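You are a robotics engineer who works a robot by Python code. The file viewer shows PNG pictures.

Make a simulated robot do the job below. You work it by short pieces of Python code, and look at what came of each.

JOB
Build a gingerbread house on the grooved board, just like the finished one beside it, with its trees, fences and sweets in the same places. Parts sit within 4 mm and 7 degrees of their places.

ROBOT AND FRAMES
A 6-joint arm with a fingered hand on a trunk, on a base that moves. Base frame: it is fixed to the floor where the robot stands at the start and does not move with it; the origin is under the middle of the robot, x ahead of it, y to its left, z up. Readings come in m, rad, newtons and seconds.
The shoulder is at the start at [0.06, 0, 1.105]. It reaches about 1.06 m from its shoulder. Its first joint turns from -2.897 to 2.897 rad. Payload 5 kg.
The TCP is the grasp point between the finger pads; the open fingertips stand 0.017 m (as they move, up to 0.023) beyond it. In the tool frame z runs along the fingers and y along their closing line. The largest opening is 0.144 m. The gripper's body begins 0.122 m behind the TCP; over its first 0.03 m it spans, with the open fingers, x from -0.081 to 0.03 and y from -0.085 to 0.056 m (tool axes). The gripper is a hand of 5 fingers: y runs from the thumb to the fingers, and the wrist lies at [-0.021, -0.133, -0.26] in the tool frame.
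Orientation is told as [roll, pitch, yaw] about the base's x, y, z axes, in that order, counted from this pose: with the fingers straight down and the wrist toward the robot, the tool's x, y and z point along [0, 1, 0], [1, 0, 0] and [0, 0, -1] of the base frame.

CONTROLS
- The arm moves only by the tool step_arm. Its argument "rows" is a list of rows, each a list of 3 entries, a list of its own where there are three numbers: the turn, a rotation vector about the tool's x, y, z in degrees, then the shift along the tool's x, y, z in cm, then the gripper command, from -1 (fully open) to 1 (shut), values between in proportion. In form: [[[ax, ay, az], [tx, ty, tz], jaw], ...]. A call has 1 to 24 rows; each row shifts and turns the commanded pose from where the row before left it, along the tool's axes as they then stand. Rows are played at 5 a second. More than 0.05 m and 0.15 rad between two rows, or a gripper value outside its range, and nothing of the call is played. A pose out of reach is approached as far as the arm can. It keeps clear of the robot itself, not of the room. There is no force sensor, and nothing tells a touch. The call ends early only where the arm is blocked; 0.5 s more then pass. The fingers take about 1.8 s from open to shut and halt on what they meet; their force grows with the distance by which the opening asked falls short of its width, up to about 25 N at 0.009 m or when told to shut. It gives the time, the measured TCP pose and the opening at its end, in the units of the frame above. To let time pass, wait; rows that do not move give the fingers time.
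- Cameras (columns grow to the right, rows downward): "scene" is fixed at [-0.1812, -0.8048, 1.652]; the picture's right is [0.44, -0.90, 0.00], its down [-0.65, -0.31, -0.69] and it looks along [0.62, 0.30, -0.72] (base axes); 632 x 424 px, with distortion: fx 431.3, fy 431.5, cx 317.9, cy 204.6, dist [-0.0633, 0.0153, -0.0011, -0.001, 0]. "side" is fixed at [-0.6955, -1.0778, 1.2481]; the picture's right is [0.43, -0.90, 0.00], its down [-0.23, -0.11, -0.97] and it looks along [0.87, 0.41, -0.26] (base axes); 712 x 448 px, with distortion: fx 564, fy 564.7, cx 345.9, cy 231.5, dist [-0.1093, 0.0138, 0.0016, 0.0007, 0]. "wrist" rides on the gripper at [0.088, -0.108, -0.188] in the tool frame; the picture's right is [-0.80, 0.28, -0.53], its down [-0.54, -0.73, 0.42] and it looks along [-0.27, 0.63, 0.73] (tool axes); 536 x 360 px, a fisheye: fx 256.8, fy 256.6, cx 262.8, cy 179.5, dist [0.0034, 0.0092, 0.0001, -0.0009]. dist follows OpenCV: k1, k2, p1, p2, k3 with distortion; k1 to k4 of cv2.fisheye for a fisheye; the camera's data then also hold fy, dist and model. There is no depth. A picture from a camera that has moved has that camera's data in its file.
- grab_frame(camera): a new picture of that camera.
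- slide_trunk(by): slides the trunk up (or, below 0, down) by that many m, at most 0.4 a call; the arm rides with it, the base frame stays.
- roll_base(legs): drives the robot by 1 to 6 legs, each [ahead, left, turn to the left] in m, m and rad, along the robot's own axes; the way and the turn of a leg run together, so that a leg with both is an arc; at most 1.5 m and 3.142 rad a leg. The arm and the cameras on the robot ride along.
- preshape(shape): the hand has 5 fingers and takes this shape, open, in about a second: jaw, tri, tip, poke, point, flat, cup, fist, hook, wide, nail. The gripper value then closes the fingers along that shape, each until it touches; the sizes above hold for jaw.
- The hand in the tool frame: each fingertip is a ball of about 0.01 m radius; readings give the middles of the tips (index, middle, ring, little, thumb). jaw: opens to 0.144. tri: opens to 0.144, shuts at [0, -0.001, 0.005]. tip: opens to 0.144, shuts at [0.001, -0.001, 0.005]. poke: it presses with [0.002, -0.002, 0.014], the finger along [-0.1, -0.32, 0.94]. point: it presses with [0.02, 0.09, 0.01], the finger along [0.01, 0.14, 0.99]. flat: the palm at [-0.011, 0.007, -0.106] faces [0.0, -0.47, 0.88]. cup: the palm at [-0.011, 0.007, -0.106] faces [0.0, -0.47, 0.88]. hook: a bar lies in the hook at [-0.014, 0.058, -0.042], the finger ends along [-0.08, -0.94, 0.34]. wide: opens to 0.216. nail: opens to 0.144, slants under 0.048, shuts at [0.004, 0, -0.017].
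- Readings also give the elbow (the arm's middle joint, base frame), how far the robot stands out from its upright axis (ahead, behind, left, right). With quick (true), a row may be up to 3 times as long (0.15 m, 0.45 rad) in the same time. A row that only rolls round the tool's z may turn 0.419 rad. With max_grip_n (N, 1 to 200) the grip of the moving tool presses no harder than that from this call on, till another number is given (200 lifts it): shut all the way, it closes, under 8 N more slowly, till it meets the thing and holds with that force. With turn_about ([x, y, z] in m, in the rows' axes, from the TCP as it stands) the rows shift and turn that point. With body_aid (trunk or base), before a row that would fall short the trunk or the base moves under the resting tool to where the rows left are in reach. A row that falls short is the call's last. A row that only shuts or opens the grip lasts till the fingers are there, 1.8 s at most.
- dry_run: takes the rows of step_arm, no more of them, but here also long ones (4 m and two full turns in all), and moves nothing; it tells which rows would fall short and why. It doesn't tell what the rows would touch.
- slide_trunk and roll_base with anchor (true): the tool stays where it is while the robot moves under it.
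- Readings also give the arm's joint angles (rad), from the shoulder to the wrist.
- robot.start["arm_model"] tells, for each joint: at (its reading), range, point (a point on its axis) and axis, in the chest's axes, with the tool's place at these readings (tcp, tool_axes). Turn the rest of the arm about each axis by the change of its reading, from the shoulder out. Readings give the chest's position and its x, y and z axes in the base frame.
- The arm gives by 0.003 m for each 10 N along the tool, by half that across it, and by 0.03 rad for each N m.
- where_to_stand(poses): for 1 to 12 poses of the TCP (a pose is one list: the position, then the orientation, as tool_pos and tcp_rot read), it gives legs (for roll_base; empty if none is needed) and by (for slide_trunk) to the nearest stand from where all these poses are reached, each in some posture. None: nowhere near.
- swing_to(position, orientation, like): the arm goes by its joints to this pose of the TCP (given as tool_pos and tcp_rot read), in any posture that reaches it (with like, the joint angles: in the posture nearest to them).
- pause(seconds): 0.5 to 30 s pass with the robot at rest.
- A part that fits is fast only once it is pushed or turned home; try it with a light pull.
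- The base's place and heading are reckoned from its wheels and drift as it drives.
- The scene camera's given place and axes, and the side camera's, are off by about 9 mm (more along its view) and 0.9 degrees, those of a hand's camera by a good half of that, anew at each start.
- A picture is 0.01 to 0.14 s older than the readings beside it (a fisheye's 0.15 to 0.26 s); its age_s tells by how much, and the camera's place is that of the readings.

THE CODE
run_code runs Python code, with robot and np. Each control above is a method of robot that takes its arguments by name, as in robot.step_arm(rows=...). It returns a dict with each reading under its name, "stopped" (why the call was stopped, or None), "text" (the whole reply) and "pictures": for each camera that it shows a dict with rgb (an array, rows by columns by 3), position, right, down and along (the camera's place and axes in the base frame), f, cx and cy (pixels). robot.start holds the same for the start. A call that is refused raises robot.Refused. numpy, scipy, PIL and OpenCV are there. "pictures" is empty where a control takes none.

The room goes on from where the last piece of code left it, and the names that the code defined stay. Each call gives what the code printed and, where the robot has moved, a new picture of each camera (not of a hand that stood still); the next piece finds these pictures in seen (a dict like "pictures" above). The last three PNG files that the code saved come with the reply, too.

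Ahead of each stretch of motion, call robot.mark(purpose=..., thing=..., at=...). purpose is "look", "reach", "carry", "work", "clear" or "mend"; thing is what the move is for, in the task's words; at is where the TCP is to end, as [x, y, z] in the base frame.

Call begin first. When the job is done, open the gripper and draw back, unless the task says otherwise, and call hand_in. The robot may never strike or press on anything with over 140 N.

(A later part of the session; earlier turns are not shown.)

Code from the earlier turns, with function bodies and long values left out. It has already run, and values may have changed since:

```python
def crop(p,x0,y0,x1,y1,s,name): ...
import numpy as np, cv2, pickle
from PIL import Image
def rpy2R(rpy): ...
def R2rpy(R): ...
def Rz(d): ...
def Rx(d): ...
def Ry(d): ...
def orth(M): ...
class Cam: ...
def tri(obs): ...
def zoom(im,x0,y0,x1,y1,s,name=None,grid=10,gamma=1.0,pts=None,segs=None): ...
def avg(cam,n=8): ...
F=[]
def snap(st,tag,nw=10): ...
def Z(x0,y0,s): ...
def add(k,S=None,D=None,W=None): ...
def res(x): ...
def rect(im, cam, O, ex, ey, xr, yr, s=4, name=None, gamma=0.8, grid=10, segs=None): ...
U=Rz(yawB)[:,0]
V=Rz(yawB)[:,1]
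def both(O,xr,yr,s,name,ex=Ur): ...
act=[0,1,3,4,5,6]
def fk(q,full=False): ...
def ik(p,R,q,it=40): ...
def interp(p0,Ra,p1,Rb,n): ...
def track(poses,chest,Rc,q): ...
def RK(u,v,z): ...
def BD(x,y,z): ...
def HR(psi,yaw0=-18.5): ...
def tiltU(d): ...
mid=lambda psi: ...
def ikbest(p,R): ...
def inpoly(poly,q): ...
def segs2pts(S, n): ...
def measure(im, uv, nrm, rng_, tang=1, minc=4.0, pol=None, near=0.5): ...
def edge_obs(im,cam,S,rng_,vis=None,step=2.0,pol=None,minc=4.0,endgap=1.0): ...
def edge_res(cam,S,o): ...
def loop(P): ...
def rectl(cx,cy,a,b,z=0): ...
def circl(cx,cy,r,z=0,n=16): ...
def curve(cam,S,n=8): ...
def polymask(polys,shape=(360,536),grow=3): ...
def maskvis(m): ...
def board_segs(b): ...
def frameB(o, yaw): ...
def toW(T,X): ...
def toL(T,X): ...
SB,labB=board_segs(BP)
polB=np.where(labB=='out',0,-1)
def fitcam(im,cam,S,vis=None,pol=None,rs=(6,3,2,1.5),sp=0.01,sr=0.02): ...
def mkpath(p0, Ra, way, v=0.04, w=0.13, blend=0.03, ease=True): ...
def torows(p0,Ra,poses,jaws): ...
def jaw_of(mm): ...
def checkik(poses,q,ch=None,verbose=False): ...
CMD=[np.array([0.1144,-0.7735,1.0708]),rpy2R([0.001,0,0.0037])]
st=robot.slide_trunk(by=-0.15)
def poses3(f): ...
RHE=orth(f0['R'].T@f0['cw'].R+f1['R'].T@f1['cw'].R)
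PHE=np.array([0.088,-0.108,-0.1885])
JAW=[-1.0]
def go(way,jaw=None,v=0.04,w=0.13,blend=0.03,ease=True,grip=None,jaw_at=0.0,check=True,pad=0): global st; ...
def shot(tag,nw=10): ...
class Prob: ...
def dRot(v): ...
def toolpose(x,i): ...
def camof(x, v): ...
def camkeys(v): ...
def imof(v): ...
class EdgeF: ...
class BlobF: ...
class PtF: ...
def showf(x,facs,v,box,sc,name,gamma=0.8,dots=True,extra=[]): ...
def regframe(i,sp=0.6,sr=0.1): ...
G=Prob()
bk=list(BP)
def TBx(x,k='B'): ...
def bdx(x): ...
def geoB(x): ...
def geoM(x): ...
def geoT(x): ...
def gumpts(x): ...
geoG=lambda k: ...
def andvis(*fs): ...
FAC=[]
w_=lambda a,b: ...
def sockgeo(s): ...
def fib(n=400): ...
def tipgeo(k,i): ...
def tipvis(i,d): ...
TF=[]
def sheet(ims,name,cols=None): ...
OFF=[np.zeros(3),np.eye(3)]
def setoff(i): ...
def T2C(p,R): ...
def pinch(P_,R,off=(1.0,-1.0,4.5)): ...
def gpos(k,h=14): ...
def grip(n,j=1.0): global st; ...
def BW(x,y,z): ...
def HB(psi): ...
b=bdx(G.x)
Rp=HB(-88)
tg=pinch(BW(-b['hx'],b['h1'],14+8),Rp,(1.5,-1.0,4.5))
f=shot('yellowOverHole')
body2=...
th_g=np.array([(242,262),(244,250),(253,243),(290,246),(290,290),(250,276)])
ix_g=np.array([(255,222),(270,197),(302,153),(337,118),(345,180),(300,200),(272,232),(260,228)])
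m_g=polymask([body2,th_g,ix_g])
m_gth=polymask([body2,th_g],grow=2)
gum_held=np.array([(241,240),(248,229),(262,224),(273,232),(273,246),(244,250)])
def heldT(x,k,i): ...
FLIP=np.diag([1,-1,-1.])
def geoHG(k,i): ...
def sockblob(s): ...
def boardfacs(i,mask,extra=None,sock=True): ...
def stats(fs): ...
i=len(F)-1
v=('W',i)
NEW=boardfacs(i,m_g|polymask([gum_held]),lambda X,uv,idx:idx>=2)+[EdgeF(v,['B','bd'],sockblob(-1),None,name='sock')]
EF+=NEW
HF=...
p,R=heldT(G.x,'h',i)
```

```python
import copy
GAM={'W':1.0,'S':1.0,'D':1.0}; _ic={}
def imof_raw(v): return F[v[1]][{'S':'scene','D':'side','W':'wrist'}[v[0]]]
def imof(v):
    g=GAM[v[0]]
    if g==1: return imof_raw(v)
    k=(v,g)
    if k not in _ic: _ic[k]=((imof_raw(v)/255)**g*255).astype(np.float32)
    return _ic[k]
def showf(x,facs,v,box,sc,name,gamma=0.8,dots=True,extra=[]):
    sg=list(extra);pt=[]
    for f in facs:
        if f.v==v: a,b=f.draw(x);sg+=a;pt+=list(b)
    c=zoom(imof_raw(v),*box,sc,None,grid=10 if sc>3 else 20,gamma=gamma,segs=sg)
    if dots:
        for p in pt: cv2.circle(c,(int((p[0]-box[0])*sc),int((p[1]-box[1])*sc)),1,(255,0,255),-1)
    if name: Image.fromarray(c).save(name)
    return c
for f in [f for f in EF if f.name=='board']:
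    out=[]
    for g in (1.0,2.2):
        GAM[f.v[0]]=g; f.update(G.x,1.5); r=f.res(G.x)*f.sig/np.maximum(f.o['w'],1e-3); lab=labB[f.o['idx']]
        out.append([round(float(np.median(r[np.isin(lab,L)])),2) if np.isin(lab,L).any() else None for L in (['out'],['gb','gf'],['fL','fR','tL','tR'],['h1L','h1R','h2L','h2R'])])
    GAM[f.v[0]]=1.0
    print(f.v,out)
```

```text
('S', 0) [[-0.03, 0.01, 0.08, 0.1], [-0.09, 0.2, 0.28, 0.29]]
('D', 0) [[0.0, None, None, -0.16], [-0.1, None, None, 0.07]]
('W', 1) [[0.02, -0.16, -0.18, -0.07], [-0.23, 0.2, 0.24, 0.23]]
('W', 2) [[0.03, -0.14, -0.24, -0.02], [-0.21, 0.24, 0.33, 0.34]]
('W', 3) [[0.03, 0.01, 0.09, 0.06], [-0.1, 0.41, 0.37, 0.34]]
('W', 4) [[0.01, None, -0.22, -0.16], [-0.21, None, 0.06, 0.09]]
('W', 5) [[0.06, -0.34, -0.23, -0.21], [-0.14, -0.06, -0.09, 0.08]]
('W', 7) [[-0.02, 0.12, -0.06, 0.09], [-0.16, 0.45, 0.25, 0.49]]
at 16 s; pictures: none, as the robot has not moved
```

```python
GAM.update(W=2.0,S=1.8,D=1.8)
G.var('K',[0,0,0,0],[1.0,2.0,2.0,1.0])
_camof0=camof if '_camof0' not in globals() else _camof0
def camof(x,v):
    c=_camof0(x,v)
    if v[0]=='W':
        k=x['K']; c.fx=c.fx*(1+k[0]/100); c.fy=c.fy*(1+k[0]/100); c.cx+=k[1]; c.cy+=k[2]; c.d=c.d+[k[3]/100,0,0,0]
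    return c
def camkeys(v): return [v[0]] if v[0]!='W' else ['HE','K','w%d'%v[1]]
for f in FAC+EF+TF:
    if f.v[0]=='W' and 'K' not in f.keys: f.keys.append('K')
def rep(ks):
    for k in ks: print(k,np.round(G.x[k],2),np.round(G.sd.get(k,0),2))
for sig in ([1e-6]*4,[1.0,2.0,2.0,1.0]):
    G.var('K',[0,0,0,0],sig)
    G.solve(FAC+EF+TF,rs=(1.5,1.5),it=2)
    rep(['K','HE','B','T','gd']+['w%d'%i for i in (0,1,2,3,4,5,7)])
    print({k:round(float(v),2) for k,v in bdx(G.x).items()}); stats([f for f in EF if f.name in('board','table')])
for f in F[1:]: print(f['tag'],np.round((f['p']-f['cmd'][0])*1e3,1),np.round((f['cw'].C-f['cw'].R@RHE.T@PHE-f['cmd'][0])*1e3,1),f['st']['chest position'],f['st']['chest axes'][2])
```

```text
K [0. 0. 0. 0.] [0. 0. 0. 0.]
HE [-1.14  4.19  3.02  0.06  0.38 -0.36] [0.7  0.73 0.91 0.05 0.06 0.12]
B [ 316.18 -827.5   820.25  -18.14] [0.38 0.38 0.88 0.12]
T [ 420.95  991.52 -848.71  259.96  800.6   -19.33] [29.99  2.15  2.15 29.98  0.91  0.16]
gd [10.78 11.88 12.6  10.63] [0.1  0.87 1.05 0.12]
w0 [ 1.05 -1.2   0.72 -0.06 -0.01  0.04] [1.61 1.69 1.79 0.14 0.19 0.15]
w1 [ 0.34  0.32  0.4   0.01 -0.08  0.03] [0.42 0.45 0.49 0.07 0.06 0.05]
w2 [-0.44 -0.34 -0.45  0.03 -0.1  -0.09] [0.42 0.43 0.43 0.07 0.06 0.05]
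w3 [-0.13  0.32 -1.08 -0.07  0.3   0.11] [0.36 0.36 0.31 0.07 0.06 0.05]
w4 [ 0.47 -0.23 -1.12 -0.06 -0.02 -0.03] [0.39 0.38 0.33 0.07 0.07 0.05]
w5 [ 0.56  0.02 -0.47 -0.03 -0.02 -0.04] [0.38 0.38 0.34 0.07 0.06 0.05]
w7 [-0.89 -0.08  2.74  0.02 -0.18  0.03] [0.46 0.46 0.31 0.07 0.08 0.05]
{'W': 150.15, 'D': 114.99, 'yb': 79.93, 'yf': -9.78, 'gl': 71.07, 'gw': 4.32, 'yd': -20.92, 'dl': 16.09, 'hx': 30.05, 'h1': -45.95, 'h2': -75.99, 'hr': 12.02, 'tx': 112.21, 'ty': -59.85, 'tl': 21.09, 'fx': 69.97, 'fy': -103.94, 'fl': 26.04, 'sx': 120.09, 'sy': 54.94, 'sr': 7.85, 'sh': 12.24, 'th': 20.0}
[(('S', 0), 'board', 593, 0.11), (('D', 0), 'board', 274, 0.19), (('W', 1), 'board', 462, 0.17), (('W', 2), 'board', 341, 0.16), (('W', 3), 'board', 548, 0.19), (('W', 4), 'board', 142, 0.15), (('S', 0), 'table', 78, 0.27), (('W', 3), 'table', 52, 0.32), (('W', 4), 'table', 105, 0.15), (('W', 5), 'board', 148, 0.23), (('W', 5), 'table', 106, 0.11), (('W', 7), 'board', 652, 0.18)]
K [-0.06  0.25  0.97 -0.02] [0.14 0.67 0.7  0.11]
HE [-1.36  4.13  3.31  0.18  0.29 -0.25] [0.73 0.78 0.96 0.13 0.13 0.15]
B [ 316.16 -827.5   820.15  -18.13] [0.4  0.38 0.88 0.12]
T [ 420.94  991.68 -848.65  259.92  800.54  -19.33] [29.99  2.21  2.25 29.99  0.91  0.17]
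gd [10.78 11.85 12.71 10.62] [0.1  0.88 1.06 0.12]
w0 [ 0.96 -1.29  0.69 -0.08 -0.01  0.05] [1.62 1.7  1.8  0.15 0.19 0.15]
w1 [ 0.33  0.3   0.36 -0.   -0.08  0.02] [0.42 0.46 0.49 0.07 0.06 0.05]
w2 [-0.43 -0.32 -0.47  0.02 -0.1  -0.11] [0.42 0.44 0.44 0.07 0.06 0.06]
w3 [-0.12  0.31 -1.05 -0.07  0.31  0.12] [0.36 0.36 0.31 0.07 0.06 0.05]
w4 [ 0.45 -0.2  -1.13 -0.06 -0.03 -0.02] [0.39 0.38 0.33 0.07 0.07 0.06]
w5 [ 0.59  0.04 -0.48 -0.03 -0.03 -0.05] [0.39 0.38 0.34 0.07 0.07 0.06]
w7 [-0.9  -0.11  2.78  0.01 -0.18  0.05] [0.47 0.46 0.32 0.07 0.08 0.05]
{'W': 150.19, 'D': 115.03, 'yb': 79.94, 'yf': -9.81, 'gl': 71.08, 'gw': 4.32, 'yd': -20.95, 'dl': 16.14, 'hx': 30.05, 'h1': -45.97, 'h2': -76.02, 'hr': 12.02, 'tx': 112.24, 'ty': -59.87, 'tl': 21.1, 'fx': 69.99, 'fy': -103.98, 'fl': 26.06, 'sx': 120.11, 'sy': 54.93, 'sr': 7.85, 'sh': 12.25, 'th': 20.0}
[(('S', 0), 'board', 594, 0.11), (('D', 0), 'board', 274, 0.19), (('W', 1), 'board', 462, 0.17), (('W', 2), 'board', 341, 0.16), (('W', 3), 'board', 548, 0.18), (('W', 4), 'board', 142, 0.16), (('S', 0), 'table', 78, 0.21), (('W', 3), 'table', 51, 0.28), (('W', 4), 'table', 105, 0.15), (('W', 5), 'board', 149, 0.23), (('W', 5), 'table', 106, 0.12), (('W', 7), 'board', 653, 0.18)]
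rolled [ 0.   0.4 -0.7] [-0.3 -0.3 -0.1] [0.004, -0.3119, 1.105] [-0.0005, -0.001, 1.0]
low [1.  1.  1.3] [-0.2  0.8  1.2] [0.0036, -0.3105, 0.9543] [-0.0005, -0.0009, 1.0]
overboard [1.4 1.8 0.7] [1.6 2.1 0.1] [0.0041, -0.3102, 0.9543] [0.0, -0.0007, 1.0]
aboveYellow [ 1.   0.8 -0.1] [0.2 1.9 0.1] [0.0059, -0.3096, 0.957] [0.0008, -0.0006, 1.0]
aroundYellow [ 0.6 -1.1 -0.1] [-1.2  0.5 -0.9] [0.0059, -0.3096, 0.957] [0.0008, -0.0007, 1.0]
gripYellow [ 0.9 -0.7 -0.5] [-0.9  0.8 -1.2] [0.0059, -0.3096, 0.957] [0.0008, -0.0007, 1.0]
yellowOverHole [ 1.1  1.1 -1.1] [ 0.7  0.2 -0.9] [0.0065, -0.3107, 0.9558] [0.0002, -0.0006, 1.0]
at 16 s; pictures: none, as the robot has not moved
```

```python
G.var('K',[0,0,0,0],1e-6)
BPn=dict(W=150,D=115,yb=80,yf=-10,gl=71,gw=4.3,yd=-21,dl=16,hx=30,h1=-46,h2=-76,hr=12,tx=112,ty=-60,tl=21,fx=70,fy=-104,fl=26,sx=120,sy=55,sr=8,sh=12,th=20)
G.var('bd',[BPn[k] for k in bk],[0.15 if k in('gw','tx','sh','yd','ty','hr','sr') else 0.05 for k in bk])
def regframe(i,sp=1.5,sr=0.2):
    f=F[i]; Rw=f['cw'].R@RHE.T; pw=f['cw'].C-Rw@PHE
    f['pm']=(f['p']+pw)/2; f['Rm']=orth(f['R']+Rw)
    G.var('w%d'%i,np.zeros(6),[sp]*3+[sr]*3)
for j in (1,2,3,4,5,7): G.pr['w%d'%j]=(np.zeros(6),np.array([1.5]*3+[0.2]*3))
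G.solve(FAC+EF+TF,rs=(1.5,1.5),it=2)
rep(['HE','B','T','gd','ti36','th36']+['w%d'%i for i in (0,1,2,3,4,5,7)])
# in-hand pose from the grip frame (same arm pose as frame 5)
F[6]['pm'],F[6]['Rm']=F[5]['pm'],F[5]['Rm']; G.var('w6',G.x['w5'],[0.3]*3+[0.05]*3)
f6=boardfacs(6,m_g,lambda X,uv,idx:idx>=3)+[BlobF(('W',6),['gGrn','T','gd'],geoG('gGrn'),None,name='gGrn')]
G.solve(f6,free=['w6'],rs=(1.5,))
p,R=toolpose(G.x,6); h0=R.T@(gpos('gYel')-p)*1e3; print('before',h0)
G.var('h',np.r_[h0,0,0,0],[1.5,1.5,0.4,2,2,1e-6])
H6=[BlobF(('W',6),['h','gd'],geoHG('h',6),maskvis(m_gth),name='held')]
G.solve(H6,free=['h'],rs=(2,1.5)); rep(['h'])
G.solve(HF[:1],free=['h'],rs=(2,1.5)); rep(['h'])
def heldinboard(i,k='h',pt=(0,0,14)):
    p,R=heldT(G.x,k,i); return toL(TBx(G.x),p+R@np.array(pt)*1e-3)
print(heldinboard(7))
G.solve(HF,free=['h'],rs=(2,1.5)); rep(['h']); print(heldinboard(7)); stats(HF)
showf(G.x,HF,('W',7),(220,200,300,280),10,'a.png'); showf(G.x,HF,('D',7),(400,280,470,330),10,'b.png',extra=curve(camof(G.x,('D',7)),geoB(G.x)))
```

```text
HE [-1.55  4.18  3.26  0.02  0.35 -0.34] [0.89 0.93 0.87 0.08 0.08 0.18]
B [ 315.92 -827.72  820.42  -18.14] [0.77 0.78 1.02 0.17]
T [ 420.9   990.13 -849.97  259.78  800.85  -19.27] [29.99  2.55  2.52 29.98  1.06  0.2 ]
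gd [10.78 11.53 13.17 10.62] [0.1  0.9  1.07 0.12]
ti36 [ 0.52 28.17  5.21  9.22] [0.69 0.81 0.79 0.29]
th36 [  2.11 -30.85   3.48  11.03] [0.85 0.87 0.8  0.51]
w0 [ 0.73 -1.13  0.42 -0.06  0.    0.04] [1.75 1.75 1.83 0.15 0.19 0.16]
w1 [-0.01  0.91  0.54 -0.01 -0.05  0.02] [0.85 0.93 0.86 0.11 0.1  0.09]
w2 [-0.52 -0.15 -0.92  0.05 -0.14 -0.08] [0.86 0.9  0.78 0.11 0.1  0.09]
w3 [-0.19  0.59 -0.9  -0.08  0.34  0.12] [0.7  0.71 0.64 0.11 0.09 0.08]
w4 [ 0.52 -0.52 -1.21 -0.11  0.01 -0.02] [0.78 0.85 0.66 0.11 0.1  0.09]
w5 [ 0.57 -0.34 -0.43 -0.04 -0.02 -0.04] [0.78 0.85 0.66 0.1  0.1  0.08]
w7 [-0.82 -0.42  3.06  0.04 -0.36  0.05] [0.83 0.85 0.64 0.1  0.11 0.08]
before [ 0.8398 -1.3965  4.3221]
h [ 0.34 -0.25  4.26 -0.52  0.03  0.  ] [0.31 0.33 0.39 1.83 1.46 0.  ]
h [ 0.41 -0.27  4.26 -0.    0.3   0.  ] [0.28 0.31 0.39 1.65 1.35 0.  ]
[-29.7889 -47.8165  10.6967]
h [0.07 0.09 4.83 0.59 0.85 0.  ] [0.25 0.27 0.32 1.55 1.35 0.  ]
[-29.5644 -48.0127  10.1278]
[(('W', 7), 'held', 15, 0.17), (('D', 7), 'held', 17, 0.83)]
at 16 s; pictures: a.png, b.png
```

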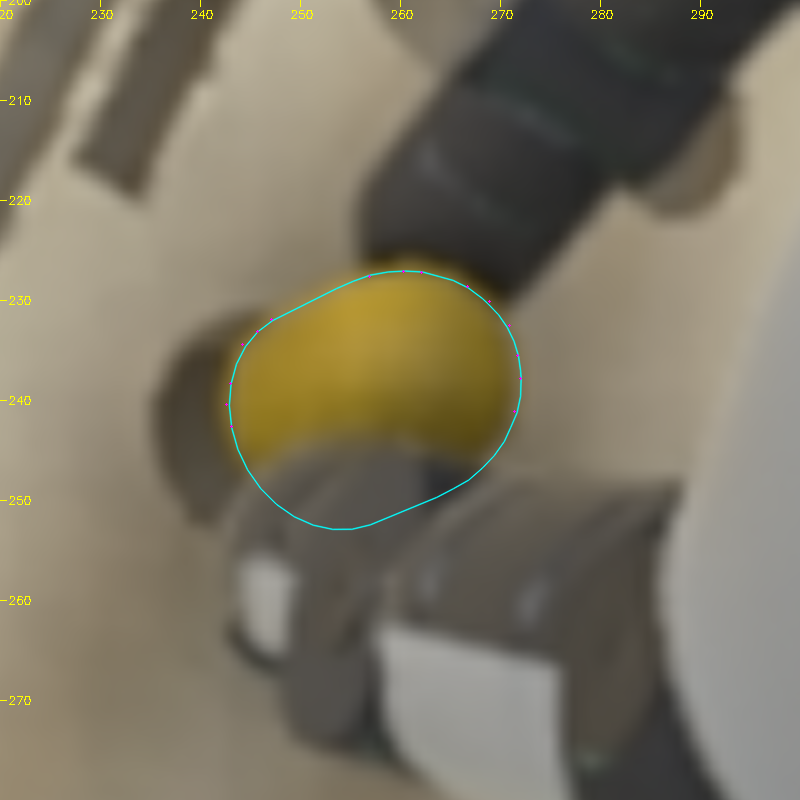

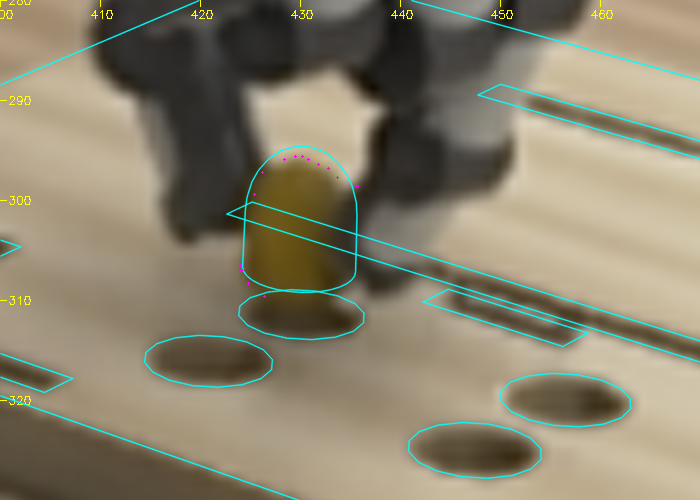

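```python
a,pw=avg('wrist',10); print(pw['age_s'],pw['position'],F[7]['cw'].C, np.abs(a-F[7]['wrist']).mean()); rep(['w5']); print(G.x['w6'])
d=np.clip(128+4*(a-F[7]['wrist']),0,255).astype(np.uint8); Image.fromarray(cv2.resize(d,None,fx=2,fy=2)).save('a.png')
d=np.clip(128+4*(a-seen['wrist']['rgb']),0,255).astype(np.uint8); Image.fromarray(cv2.resize(d,None,fx=2,fy=2)).save('b.png'); print(seen['wrist']['age_s'],seen['wrist']['position'])
```

```text
0.219 [ 0.3942 -0.705   1.0348] [ 0.3942 -0.705   1.0348] 3.309991
w5 [ 0.57 -0.34 -0.43 -0.04 -0.02 -0.04] 0
[ 0.73   -0.0211 -0.7427 -0.0566 -0.0388 -0.0411]
0.219 [ 0.3942 -0.705   1.0348]
at 16 s; pictures: a.png, b.png
```

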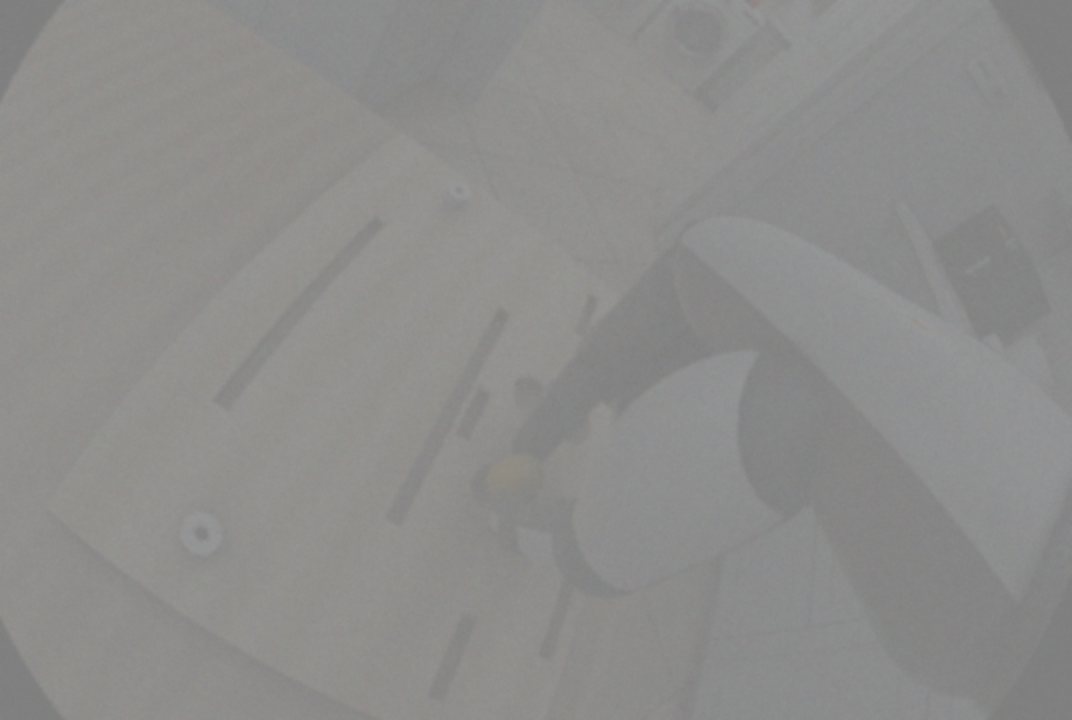

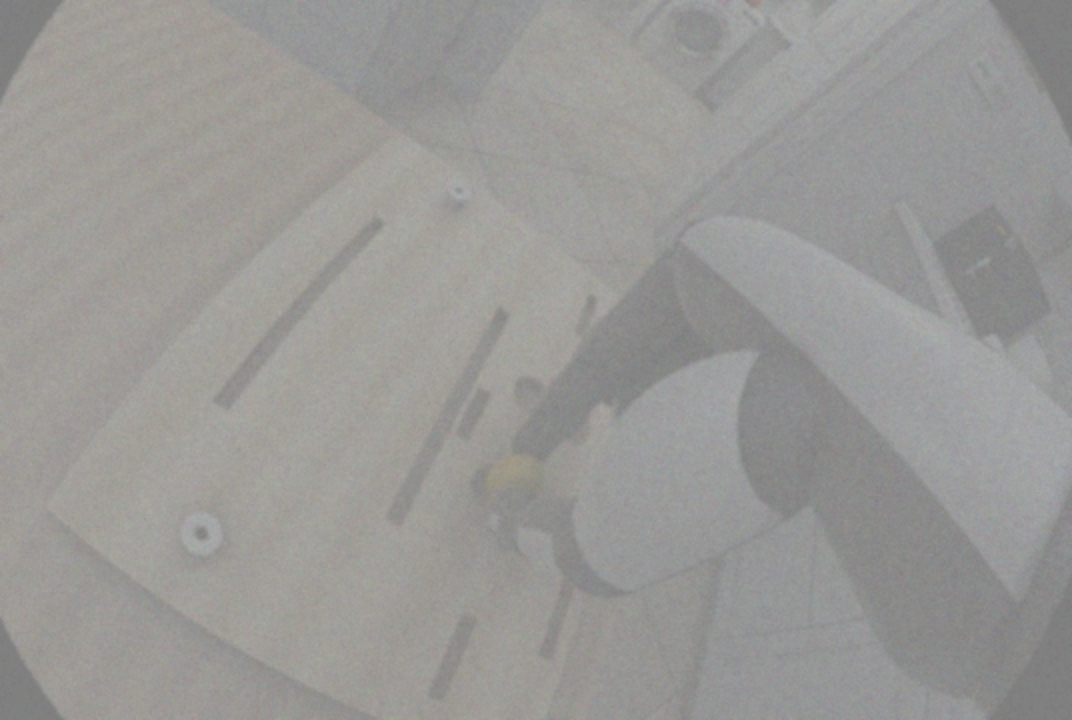

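```python
st=robot.pause(seconds=0.5)
f=shot('yellowOverHole2'); i=len(F)-1; regframe(i)
N8=boardfacs(i,m_g|polymask([gum_held]),lambda X,uv,idx:idx>=2)+[EdgeF(('W',i),['B','bd'],sockblob(-1),None,name='sock')]
G.solve(N8[:1],free=['w%d'%i],rs=(3,2,1.5)); rep(['w%d'%i]); setoff(i); setoff(7); print(heldinboard(i)); print(f['p'],F[7]['p'])
```

```text
w8 [ 0.07 -0.08 -0.86 -0.02 -0.22 -0.02] [0.08 0.07 0.13 0.06 0.09 0.03]
true-cmd [ 1.05  0.68 -1.51] [-0.12 -0.2  -0.03]
true-cmd [0.08 0.25 2.04] [ 0.03 -0.39  0.05]
[-30.2083 -47.2605   6.5799]
[ 0.2802 -0.7837  0.8466] [ 0.2801 -0.7838  0.8462]
at 17 s; pictures: scene, wrist, side
```

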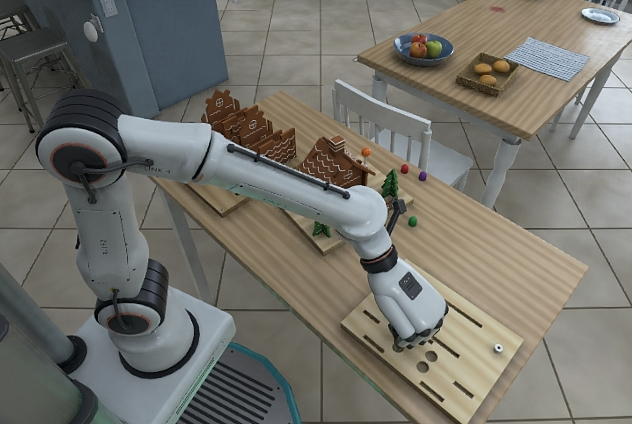

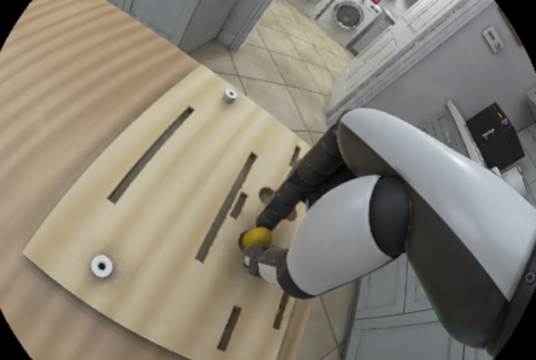

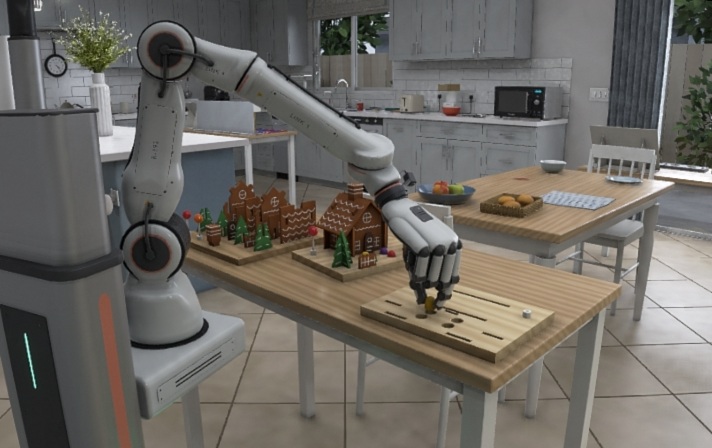

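```python
for j in (3,4,5,7): G.pr['w%d'%j]=(np.zeros(6),np.array([2.5]*3+[0.4]*3))
for j in (1,2): G.pr['w%d'%j]=(np.zeros(6),np.array([1.0]*3+[0.12]*3))
regframe(6,0.7,0.12); G.pr['w8']=(np.zeros(6),np.array([0.7]*3+[0.12]*3))
TF=[f for f in TF if f.v[0]=='W']
for j in (3,4):
    F.append(dict(F[j])); n=len(F)-1; regframe(n,0.7,0.12)
    for k,d in (('ti36',(0,-0.45,1)),('th36',(0,0.35,1))): TF.append(BlobF(('D',n),[k,'w%d'%n],tipgeo(k,n),tipvis(n,d),name=k,K=32))
f6+= [EdgeF(('W',6),['T'],geoT,andvis(maskvis(m_g),lambda X,uv,idx:(idx==1)&(X@V<-0.45)|(idx==0)&(X@U>0.72)),name='table',sig=0.4,gain=0.1,step=3)]
EF+=N8+f6
G.solve(FAC+EF+TF,rs=(1.5,1.5),it=2)
rep(['HE','B','T','gd','ti36','th36']+['w%d'%i for i in range(11)])
p,R=toolpose(G.x,6); h0=R.T@(gpos('gYel')-p)*1e3; print('before',h0)
G.var('h',np.r_[h0,0,0,0],[1.5,1.5,0.4,2,2,1e-6])
HF=[BlobF(('W',8),['h','gd'],geoHG('h',8),maskvis(m_gth),name='held'),BlobF(('D',8),['h','gd','w8'],geoHG('h',8),lambda X,uv,j:(uv[:,1]<298)|(uv[:,1]>305.5)&(uv[:,0]<429),name='held')]
G.solve(HF[:1],free=['h'],rs=(2,1.5)); rep(['h']); print(heldinboard(8))
G.solve(HF,free=['h'],rs=(2,1.5)); rep(['h']); print(heldinboard(8)); stats(HF); setoff(8)
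showf(G.x,HF,('D',8),(400,280,470,330),10,'b.png',extra=curve(camof(G.x,('D',8)),geoB(G.x)))
```

```text
HE [-1.04  3.86  3.33 -0.05  0.39 -0.32] [0.74 0.71 0.98 0.07 0.07 0.14]
B [ 316.34 -827.68  821.04  -18.13] [0.51 0.51 0.92 0.14]
T [ 420.95  989.27 -850.69  259.75  801.54  -19.2 ] [29.99  2.18  2.13 29.98  0.96  0.17]
gd [10.78 11.4  13.33 10.61] [0.09 0.87 1.03 0.11]
ti36 [ 0.92 28.21  5.2   9.38] [0.52 0.7  0.79 0.3 ]
th36 [  1.82 -30.3    3.52  11.03] [0.8  0.8  0.8  0.51]
w0 [ 0.97 -1.55  0.71 -0.1   0.01  0.06] [1.66 1.69 1.79 0.14 0.19 0.15]
w1 [ 0.56  0.23  0.85 -0.04 -0.01  0.06] [0.66 0.68 0.65 0.08 0.08 0.06]
w2 [ 0.01 -0.73 -0.2   0.01 -0.06 -0.05] [0.66 0.66 0.57 0.08 0.07 0.06]
w3 [ 0.14 -0.02 -0.16 -0.02  0.48  0.15] [0.54 0.54 0.43 0.11 0.08 0.06]
w4 [ 0.13 -0.45 -0.92 -0.12  0.1   0.02] [0.49 0.49 0.49 0.11 0.1  0.07]
w5 [ 0.16 -0.33 -0.04 -0.02  0.05 -0.01] [0.48 0.48 0.46 0.1  0.09 0.07]
w6 [ 0.04 -0.35  0.03 -0.05  0.01 -0.01] [0.47 0.47 0.43 0.08 0.08 0.06]
w7 [-1.06 -0.35  3.6   0.12 -0.4   0.08] [0.5  0.53 0.42 0.09 0.11 0.07]
w8 [-0.04  0.04 -0.16  0.05 -0.12 -0.01] [0.49 0.52 0.41 0.08 0.09 0.06]
w9 [-0.4   0.96 -0.31 -0.   -0.01  0.01] [0.67 0.55 0.51 0.12 0.12 0.12]
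w10 [ 0.05 -0.28 -0.07  0.02 -0.   -0.01] [0.67 0.52 0.55 0.12 0.12 0.12]
before [ 1.5478 -1.611   4.0651]
h [ 1.11 -0.54  4.    0.16  0.59  0.  ] [0.28 0.31 0.39 1.63 1.36 0.  ]
[-30.6917 -46.8693   7.483 ]
h [ 1.19 -0.58  3.94 -0.35  0.52  0.  ] [0.22 0.24 0.24 1.57 1.31 0.  ]
[-30.6062 -46.8041   7.54  ]
[(('W', 8), 'held', 15, 0.18), (('D', 8), 'held', 14, 0.27)]
true-cmd [ 0.94  0.79 -0.82] [-0.05 -0.09 -0.01]
at 17 s; pictures: b.png
```

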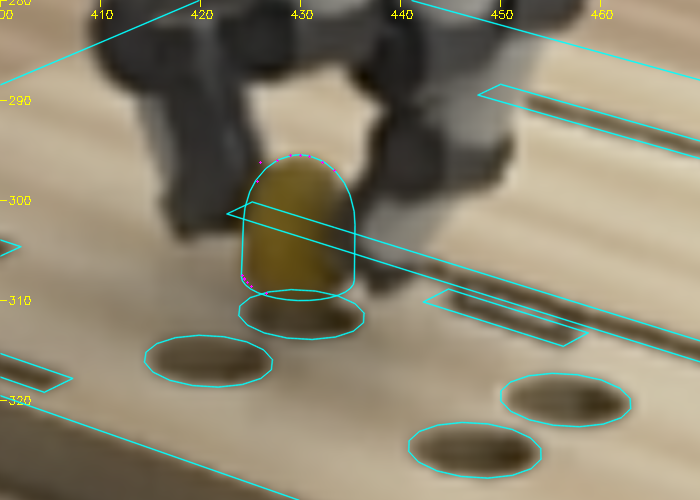

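```python
def dB(dx,dy,dz): return TBx(G.x)[1]@np.array([dx,dy,dz])*1e-3
def settle():
    global st
    st=robot.pause(seconds=0.5)
def look(tag,mask,extra=None,sp=0.8,sr=0.15,wait=True):
    if wait: settle()
    f=shot(tag); i=len(F)-1; regframe(i,sp,sr)
    fs=boardfacs(i,mask,extra); G.solve(fs,free=['w%d'%i],rs=(3,2,1.5)); f['facs']=fs
    rep(['w%d'%i]); stats(fs); setoff(i); return i
go([(CMD[0]+dB(0.6,0.8,-3),CMD[1]),(CMD[0]+dB(0.6,0.8,-9.8),CMD[1])],v=0.004,blend=0)
i=look('yellowIn',m_g|polymask([gum_held]),lambda X,uv,idx:idx>=2)
HF=[BlobF(('W',i),['h','gd'],geoHG('h',i),maskvis(m_gth),name='held')]
G.solve(HF,free=['h'],rs=(2,1.5)); rep(['h']); print(heldinboard(i))
showf(G.x,HF+F[i]['facs'],('W',i),(210,190,310,290),8,'a.png')
```

```text
t 18.2 rows 4 read-cmd mm [-0.9  1.3  0.8] deg [-0.07 -0.04 -0.05] width 15.8 trunk [-0.364, 0.226]
w11 [-1.16  0.45  0.43  0.03 -0.2   0.04] [0.07 0.06 0.12 0.06 0.08 0.02]
[(('W', 11), 'board', 650, 0.18)]
true-cmd [-1.43  1.17  1.35] [-0.04 -0.21 -0.  ]
h [ 1.17 -0.53  4.01  0.09  0.2   0.  ] [0.29 0.32 0.39 1.65 1.39 0.  ]
[-29.6954 -48.4504  -0.1563]
at 19 s; pictures: scene, wrist, side, a.png
```

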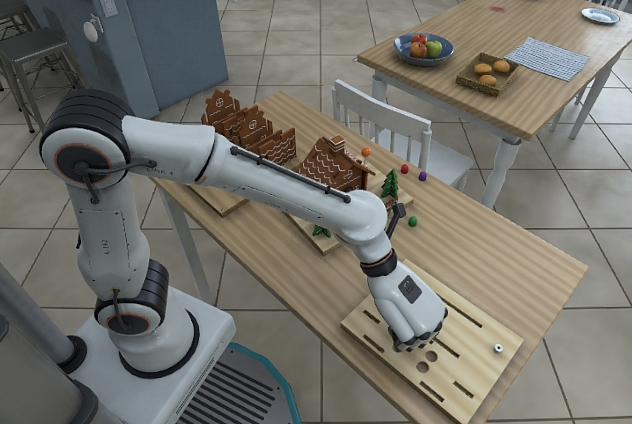

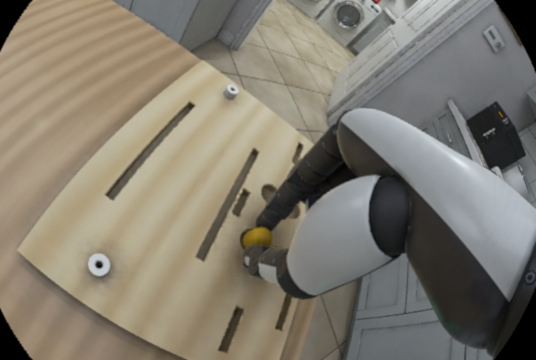

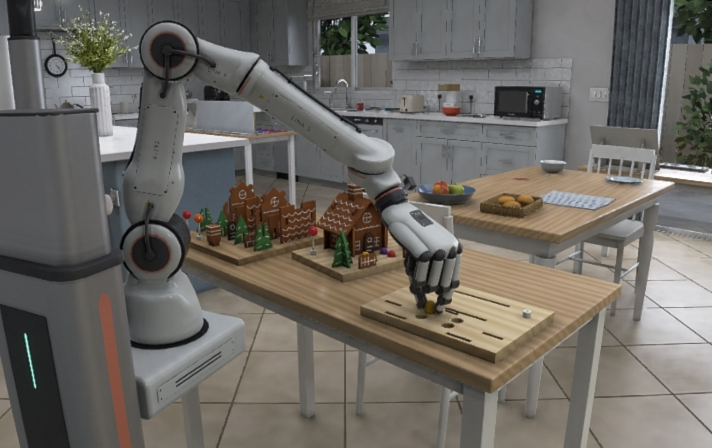

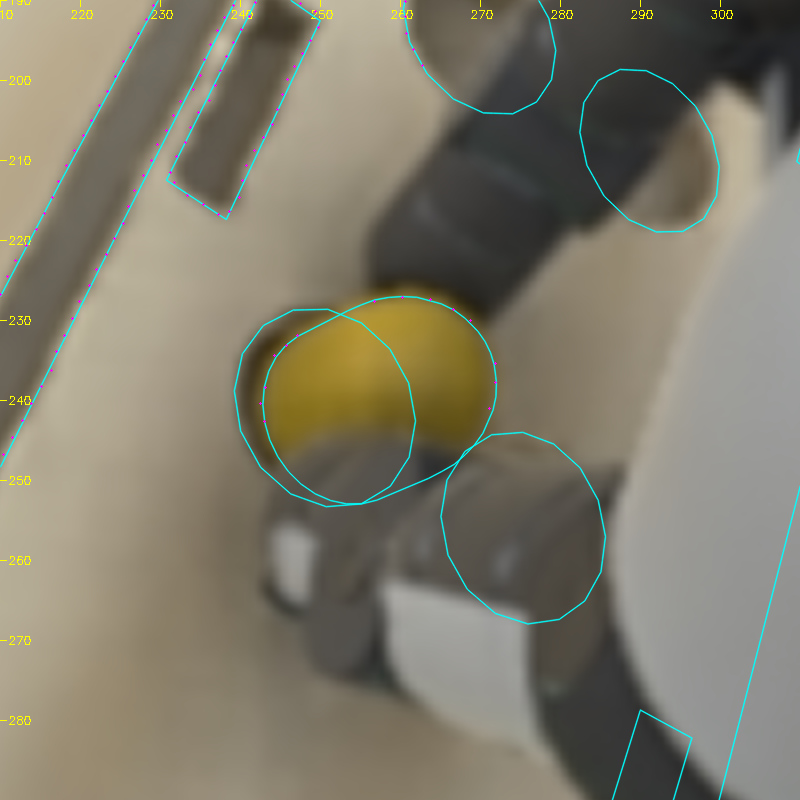

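```python
CH=np.array([0.0052,-0.3104,0.9555]); RC=Rz(np.degrees(0.0036))@Rx(np.degrees(0.0007))
def qof(p,R,q): return ik(RC.T@(p-CH),RC.T@R,q)[0]
def jerr(i):
    f=F[i]; qr=np.array(f['st']['joint angles']); qc=qof(*f['cmd'],qr); qt=qof(*toolpose(G.x,i),qr)
    print('%2d %16s qc'%(i,f['tag']),np.round(qc[act],4),'true-cmd',np.round((qt-qc)[act]*1e3,1),'read-cmd',np.round((qr-qc)[act]*1e3,1),f['st']['chest position'],f['st']['trunk travel left (down, up)'])
for i in (2,3,4,5,6,8,11): jerr(i)
print(st['text'])
```

```text
2              low qc [ 1.7469  0.1701  1.7833  0.158   1.6386 -2.4318] true-cmd [-0.4 -1.5 -0.6 -0.3  1.7  1.3] read-cmd [-1.9 -6.1  5.7  1.   0.4  2.8] [0.0036, -0.3105, 0.9543] [-0.364, 0.226]
 3        overboard qc [ 1.261  -0.0219  1.9833  0.3655  0.8602 -1.2524] true-cmd [ -7.7  -0.4  -2.6 -14.6   3.5  13.2] read-cmd [-6.  -6.1  2.7 -2.5 -0.2  8.4] [0.0041, -0.3102, 0.9543] [-0.364, 0.226]
 4      aboveYellow qc [ 0.638   0.344   1.6904 -1.0235  1.0722  1.2007] true-cmd [-2.3  3.1 -2.6 -0.4  3.6 -4.7] read-cmd [-3.  -2.  -1.4  2.5  4.8 -6.7] [0.0059, -0.3096, 0.957] [-0.364, 0.226]
 5     aroundYellow qc [ 0.6354  0.3906  1.7475 -1.0596  0.9841  1.328 ] true-cmd [ 0.   2.8 -2.4 -2.2  2.9  1.5] read-cmd [-3.4  0.4 -0.5 -3.4  5.9  2. ] [0.0059, -0.3096, 0.957] [-0.364, 0.226]
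 6       gripYellow qc [ 0.6354  0.3906  1.7475 -1.0596  0.9841  1.328 ] true-cmd [-0.8  2.5 -0.9 -3.4  1.9  4.4] read-cmd [-3.4  0.4 -0.5 -3.4  5.9  4. ] [0.0059, -0.3096, 0.957] [-0.364, 0.226]
 8  yellowOverHole2 qc [ 0.9826  0.0349  2.1385 -1.0185  0.8017  1.2326] true-cmd [-2.5 -0.1  2.6 -2.5 -1.8  7.3] read-cmd [-8.6  0.1  1.5 -7.5  4.3 10.4] [0.0064, -0.3107, 0.9558] [-0.364, 0.226]
11         yellowIn qc [ 0.9825  0.0522  2.146  -1.0353  0.7818  1.267 ] true-cmd [ 3.  -8.4  6.   4.7 -3.6 -3.1] read-cmd [-3.5 -5.2  3.  -2.7  5.2  2. ] [0.0064, -0.3107, 0.9558] [-0.364, 0.226]
t: 18.7
tool_pos: [0.2798, -0.7846, 0.8393]
tcp_rot: [0.001, -0.001, -1.852]
width: 0.0158
shape: tip
fingertips: [[0.0005, 0.0162, 0.0064], [-0.0123, -0.0031, -0.0843], [-0.0349, -0.0065, -0.0931], [-0.0536, -0.0071, -0.0998], [-0.0003, -0.0188, 0.0039]]
joint angles: [0.979, 0.047, 0.0, 2.149, -1.038, 0.787, 1.269]
elbow: [0.0951, -0.3588, 1.3044]
trunk travel left (down, up): [-0.364, 0.226]
robot x, y, heading: [0.0061, -0.3136, 0.006]
stands out: [0.411, 0.319, 0.319, 0.536]
chest position: [0.0064, -0.3107, 0.9558]
chest axes: [[1.0, 0.0036, -0.0002], [-0.0036, 1.0, 0.0006], [0.0002, -0.0006, 1.0]]
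at 19 s; pictures: none, as the robot has not moved
```

```python
robot.mark(purpose='mend',thing='yellow sweet',at=list(CMD[0]+dB(0,2,0)))
go([(CMD[0]+dB(0,0.5,3),CMD[1]),(CMD[0]+dB(-0.2,1.8,3.2),CMD[1])],v=0.003,blend=0)
i=look('yellowUp',m_g|polymask([gum_held]),lambda X,uv,idx:idx>=2)
HF=[BlobF(('W',i),['h','gd'],geoHG('h',i),maskvis(m_gth),name='held')]
G.solve(HF,free=['h'],rs=(2,1.5)); rep(['h']); print(heldinboard(i)); jerr(i)
```

```text
t 19.4 rows 2 read-cmd mm [1.5 1.9 1. ] deg [-0.07 -0.04 -0.05] width 15.8 trunk [-0.364, 0.226]
w12 [-1.04 -0.48 -0.07  0.06 -0.14 -0.02] [0.07 0.06 0.12 0.06 0.08 0.03]
[(('W', 12), 'board', 637, 0.2)]
true-cmd [-0.15  1.21  1.18] [-0.02 -0.2   0.  ]
h [ 0.95 -0.47  4.    0.33 -0.22  0.  ] [0.28 0.31 0.39 1.61 1.34 0.  ]
[-30.3293 -45.7695   2.8805]
12         yellowUp qc [ 0.9795  0.0507  2.1387 -1.0301  0.791   1.2568] true-cmd [ 0.3 -6.1  3.8  3.9 -1.5 -1.6] read-cmd [-7.5 -5.7  3.3 -2.9  7.   3.2] [0.0064, -0.3107, 0.9558] [-0.364, 0.226]
at 20 s; pictures: scene, wrist, side
```

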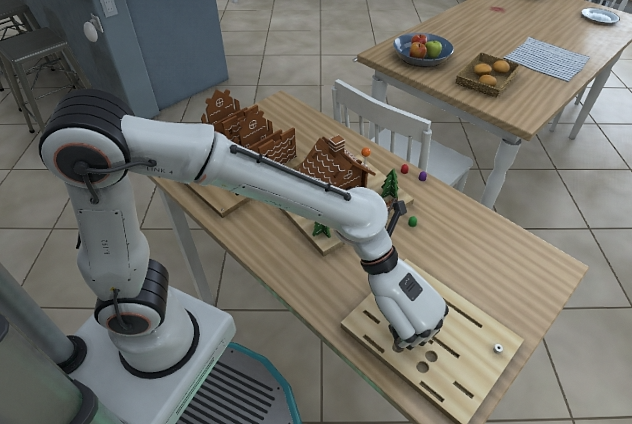

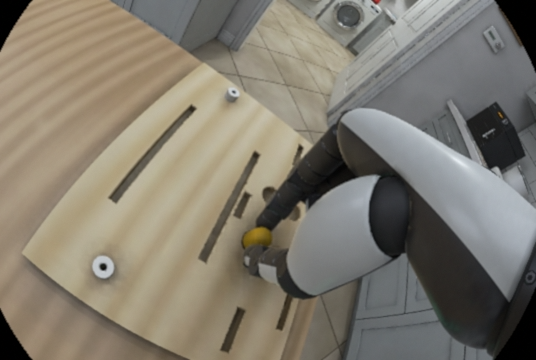

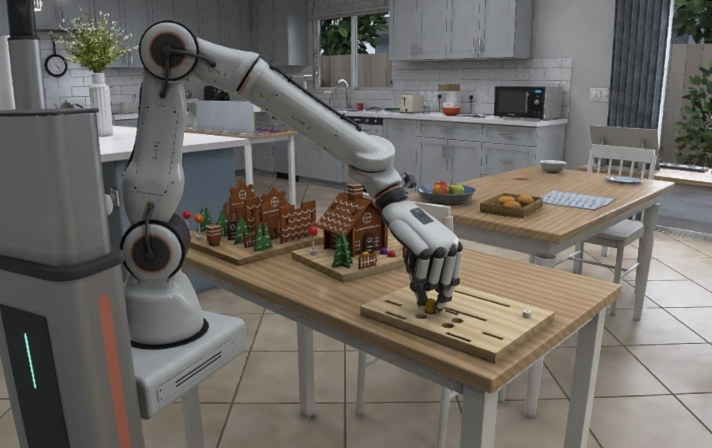

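```python
robot.mark(purpose='carry',thing='yellow sweet',at=list(CMD[0]+dB(0,0,-5)))
go([(CMD[0]+dB(0.3,-0.1,-5.4),CMD[1])],v=0.003,blend=0)
i=look('yellowIn2',m_g|polymask([gum_held]),lambda X,uv,idx:idx>=2)
HF=[BlobF(('W',i),['h','gd'],geoHG('h',i),maskvis(m_gth),name='held')]
G.solve(HF,free=['h'],rs=(2,1.5)); rep(['h']); print(heldinboard(i)); jerr(i)
```

```text
t 21.0 rows 4 read-cmd mm [0.1 1.7 3.2] deg [-0.18 -0.01  0.01] width 15.5 trunk [-0.364, 0.226]
w13 [-0.49 -0.2  -0.62 -0.02 -0.21  0.04] [0.07 0.06 0.12 0.06 0.08 0.03]
[(('W', 13), 'board', 638, 0.21)]
true-cmd [-0.55  0.69  2.54] [-0.18 -0.19  0.06]
h [ 1.26 -1.16  3.98  1.43  0.35  0.  ] [0.34 0.33 0.39 1.74 1.58 0.  ]
[-30.3312 -45.6548  -1.1333]
13        yellowIn2 qc [ 0.9802  0.0592  2.144  -1.0396  0.7795  1.2757] true-cmd [ 1.1 -8.9  4.3  2.1 -1.9 -2. ] read-cmd [-4.2 -7.2  1.  -4.4  5.5  2.3] [0.0063, -0.3105, 0.9558] [-0.364, 0.226]
at 22 s; pictures: scene, wrist, side
```

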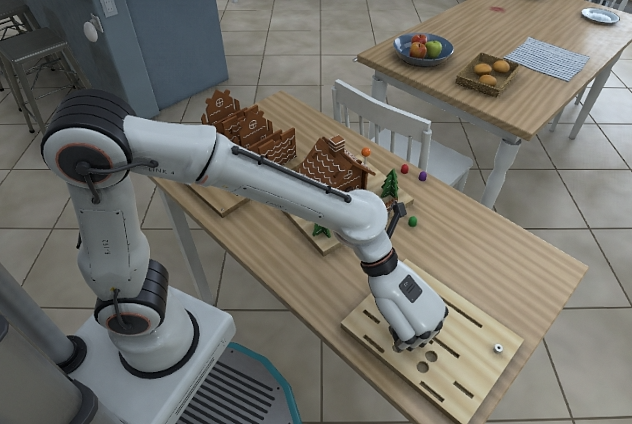

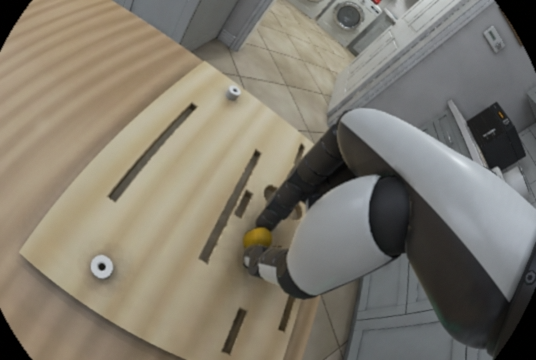

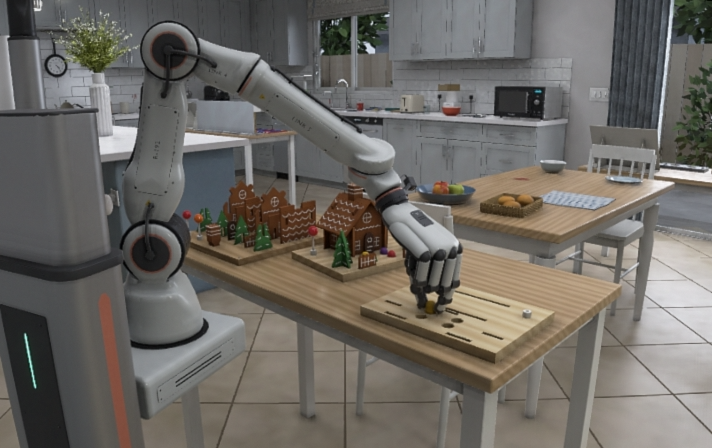

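```python
def opento(mm,n=None):
    global st
    j=jaw_of(mm); st=robot.step_arm(rows=[[[0,0,0],[0,0,0],j]]); JAW[0]=j
    print('t %.1f width %.1f'%(st['t'],st['width']*1e3),st['stopped'])
robot.mark(purpose='clear',thing='yellow sweet',at=list(CMD[0]+[0,0,0.04]))
opento(36)
f=shot('released')
zoom(f['wrist'],210,190,310,290,8,'a.png')
zoom(f['side'],400,280,470,330,10,'b.png')
```

```text
t 23.0 width 46.4 None
at 23 s; pictures: scene, wrist, side, a.png, b.png
```

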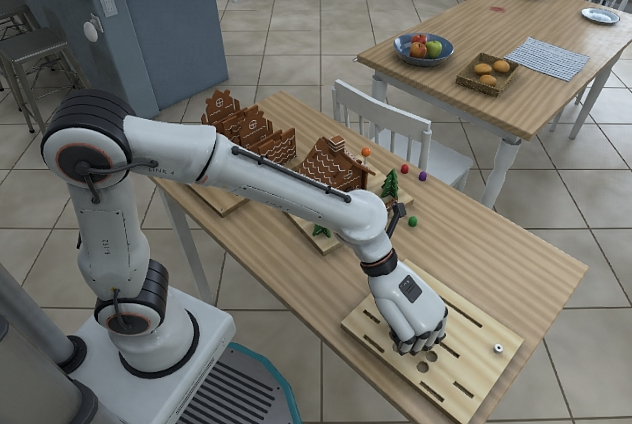

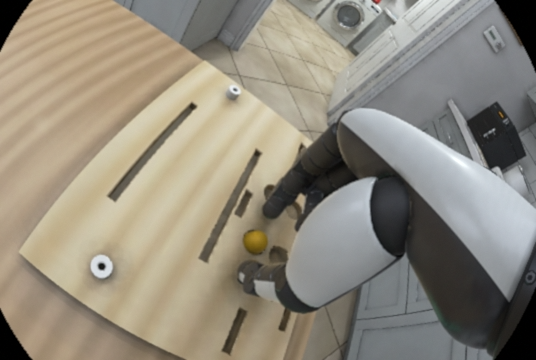

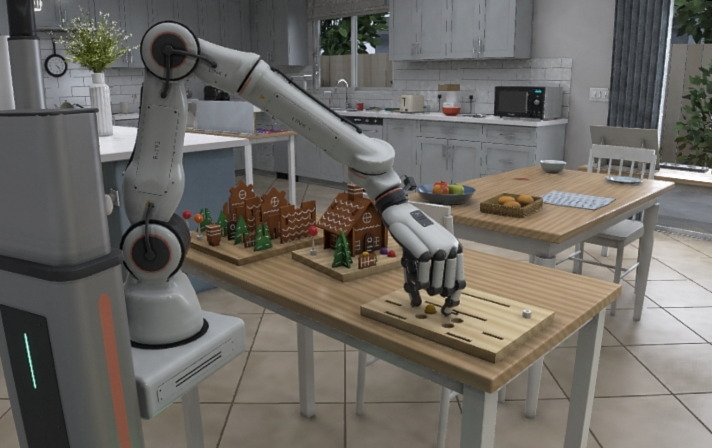

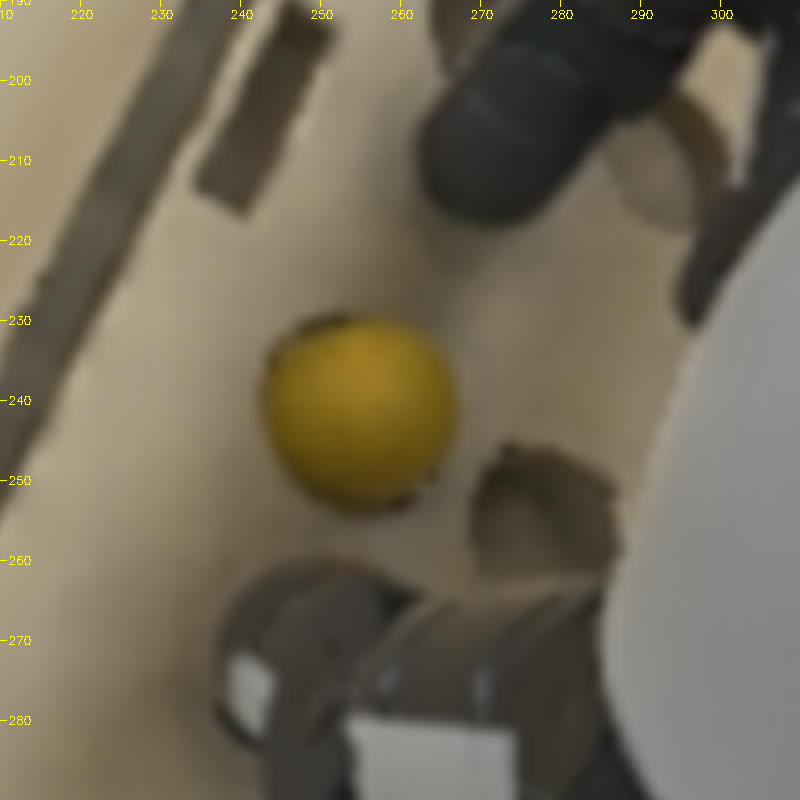

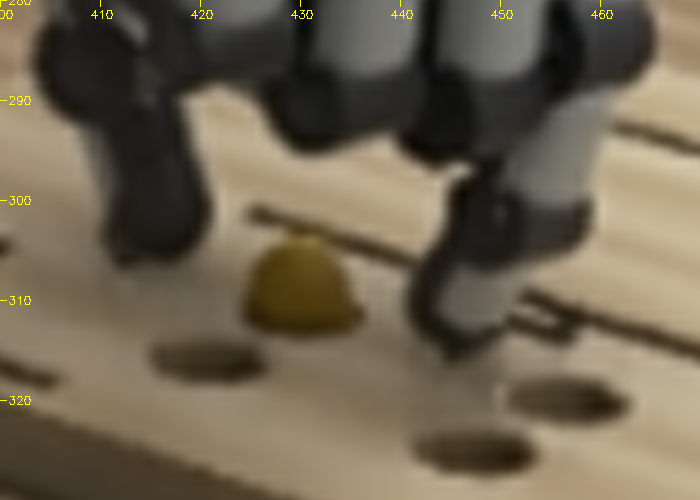

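```python
def toolcam(v):
    c=camof(G.x,v); p,R=toolpose(G.x,v[1]); return c.at(R.T@(c.C-p),R.T@c.R)
z3=Z(330,90,5); z4=Z(370,130,6); z2=Z(270,90,5)
c3,c4,c2,cw=toolcam(('D',9)),toolcam(('D',10)),toolcam(('D',2)),toolcam(('W',8))
J={'thIP':[(c3,z3(408,762)),(c4,z4(383,675))],'thMCP':[(c3,z3(388,635)),(c4,z4(358,540)),(cw,w_(690,690))],'thBase':[(c3,z3(412,480)),(c2,z2(545,610)),(cw,w_(925,520))],
'ixDIP':[(c3,z3(570,745)),(c4,z4(590,725)),(cw,w_(680,465))],'ixPIP':[(c4,z4(630,640)),(cw,w_(735,405))],'ixMCP':[(c4,z4(625,460)),(cw,w_(840,320))],
'liPIP':[(c3,z3(668,690)),(c4,z4(488,640)),(c2,z2(855,818))],'liMCP':[(c3,z3(682,535)),(c4,z4(492,495)),(c2,z2(852,675))],'flange':[(c3,z3(372,345)),(c4,z4(285,225)),(c2,z2(600,510))],
'riPIP':[(c4,z4(535,670)),(c2,z2(735,860))],'cam':[(c3,z3(108,260)),(c2,z2(172,395))]}
for k,o_ in J.items():
    X,r=tri(o_); print(k,np.round(X*1e3),np.round(r,1))
c8=toolcam(('D',8))
rect(F[8]['side'],c8,[0,0,0],[0,1,0],[0,0,-1],(-130,90),(-25,200),4,'a.png',gamma=0.6)
```

```text
thIP [ -0. -44. -24.] [-0.  -0.1 -0.   0.2]
thMCP [  9. -59. -70.] [-4.7  1.7  0.6  1.5  1.3 -0.8]
thBase [  12.  -38. -133.] [-0.8 -2.   0.7  2.2  0.1 -0.2]
ixDIP [  4.  40. -17.] [-0.  -0.2  0.3  0.1 -0.   0.1]
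ixPIP [  6.  50. -50.] [-0.8  0.5  0.1 -0.4]
ixMCP [  15.   37. -110.] [-2.3  2.2  0.3 -0.9]
liPIP [-67.  25. -61.] [ 0.7 -2.3 -0.6  1.4 -0.5  0.9]
liMCP [ -66.   26. -113.] [-1.2  1.1  0.1  1.6  0.6 -2.2]
flange [ -21.  -82. -184.] [-0.8  1.5 -0.8  5.3 -0.1 -4.6]
riPIP [-28.  28. -43.] [-0.2  0.4 -0.1 -0.3]
cam [  94. -119. -209.] [ 0. -0. -0.  0.]
at 23 s; pictures: a.png
```

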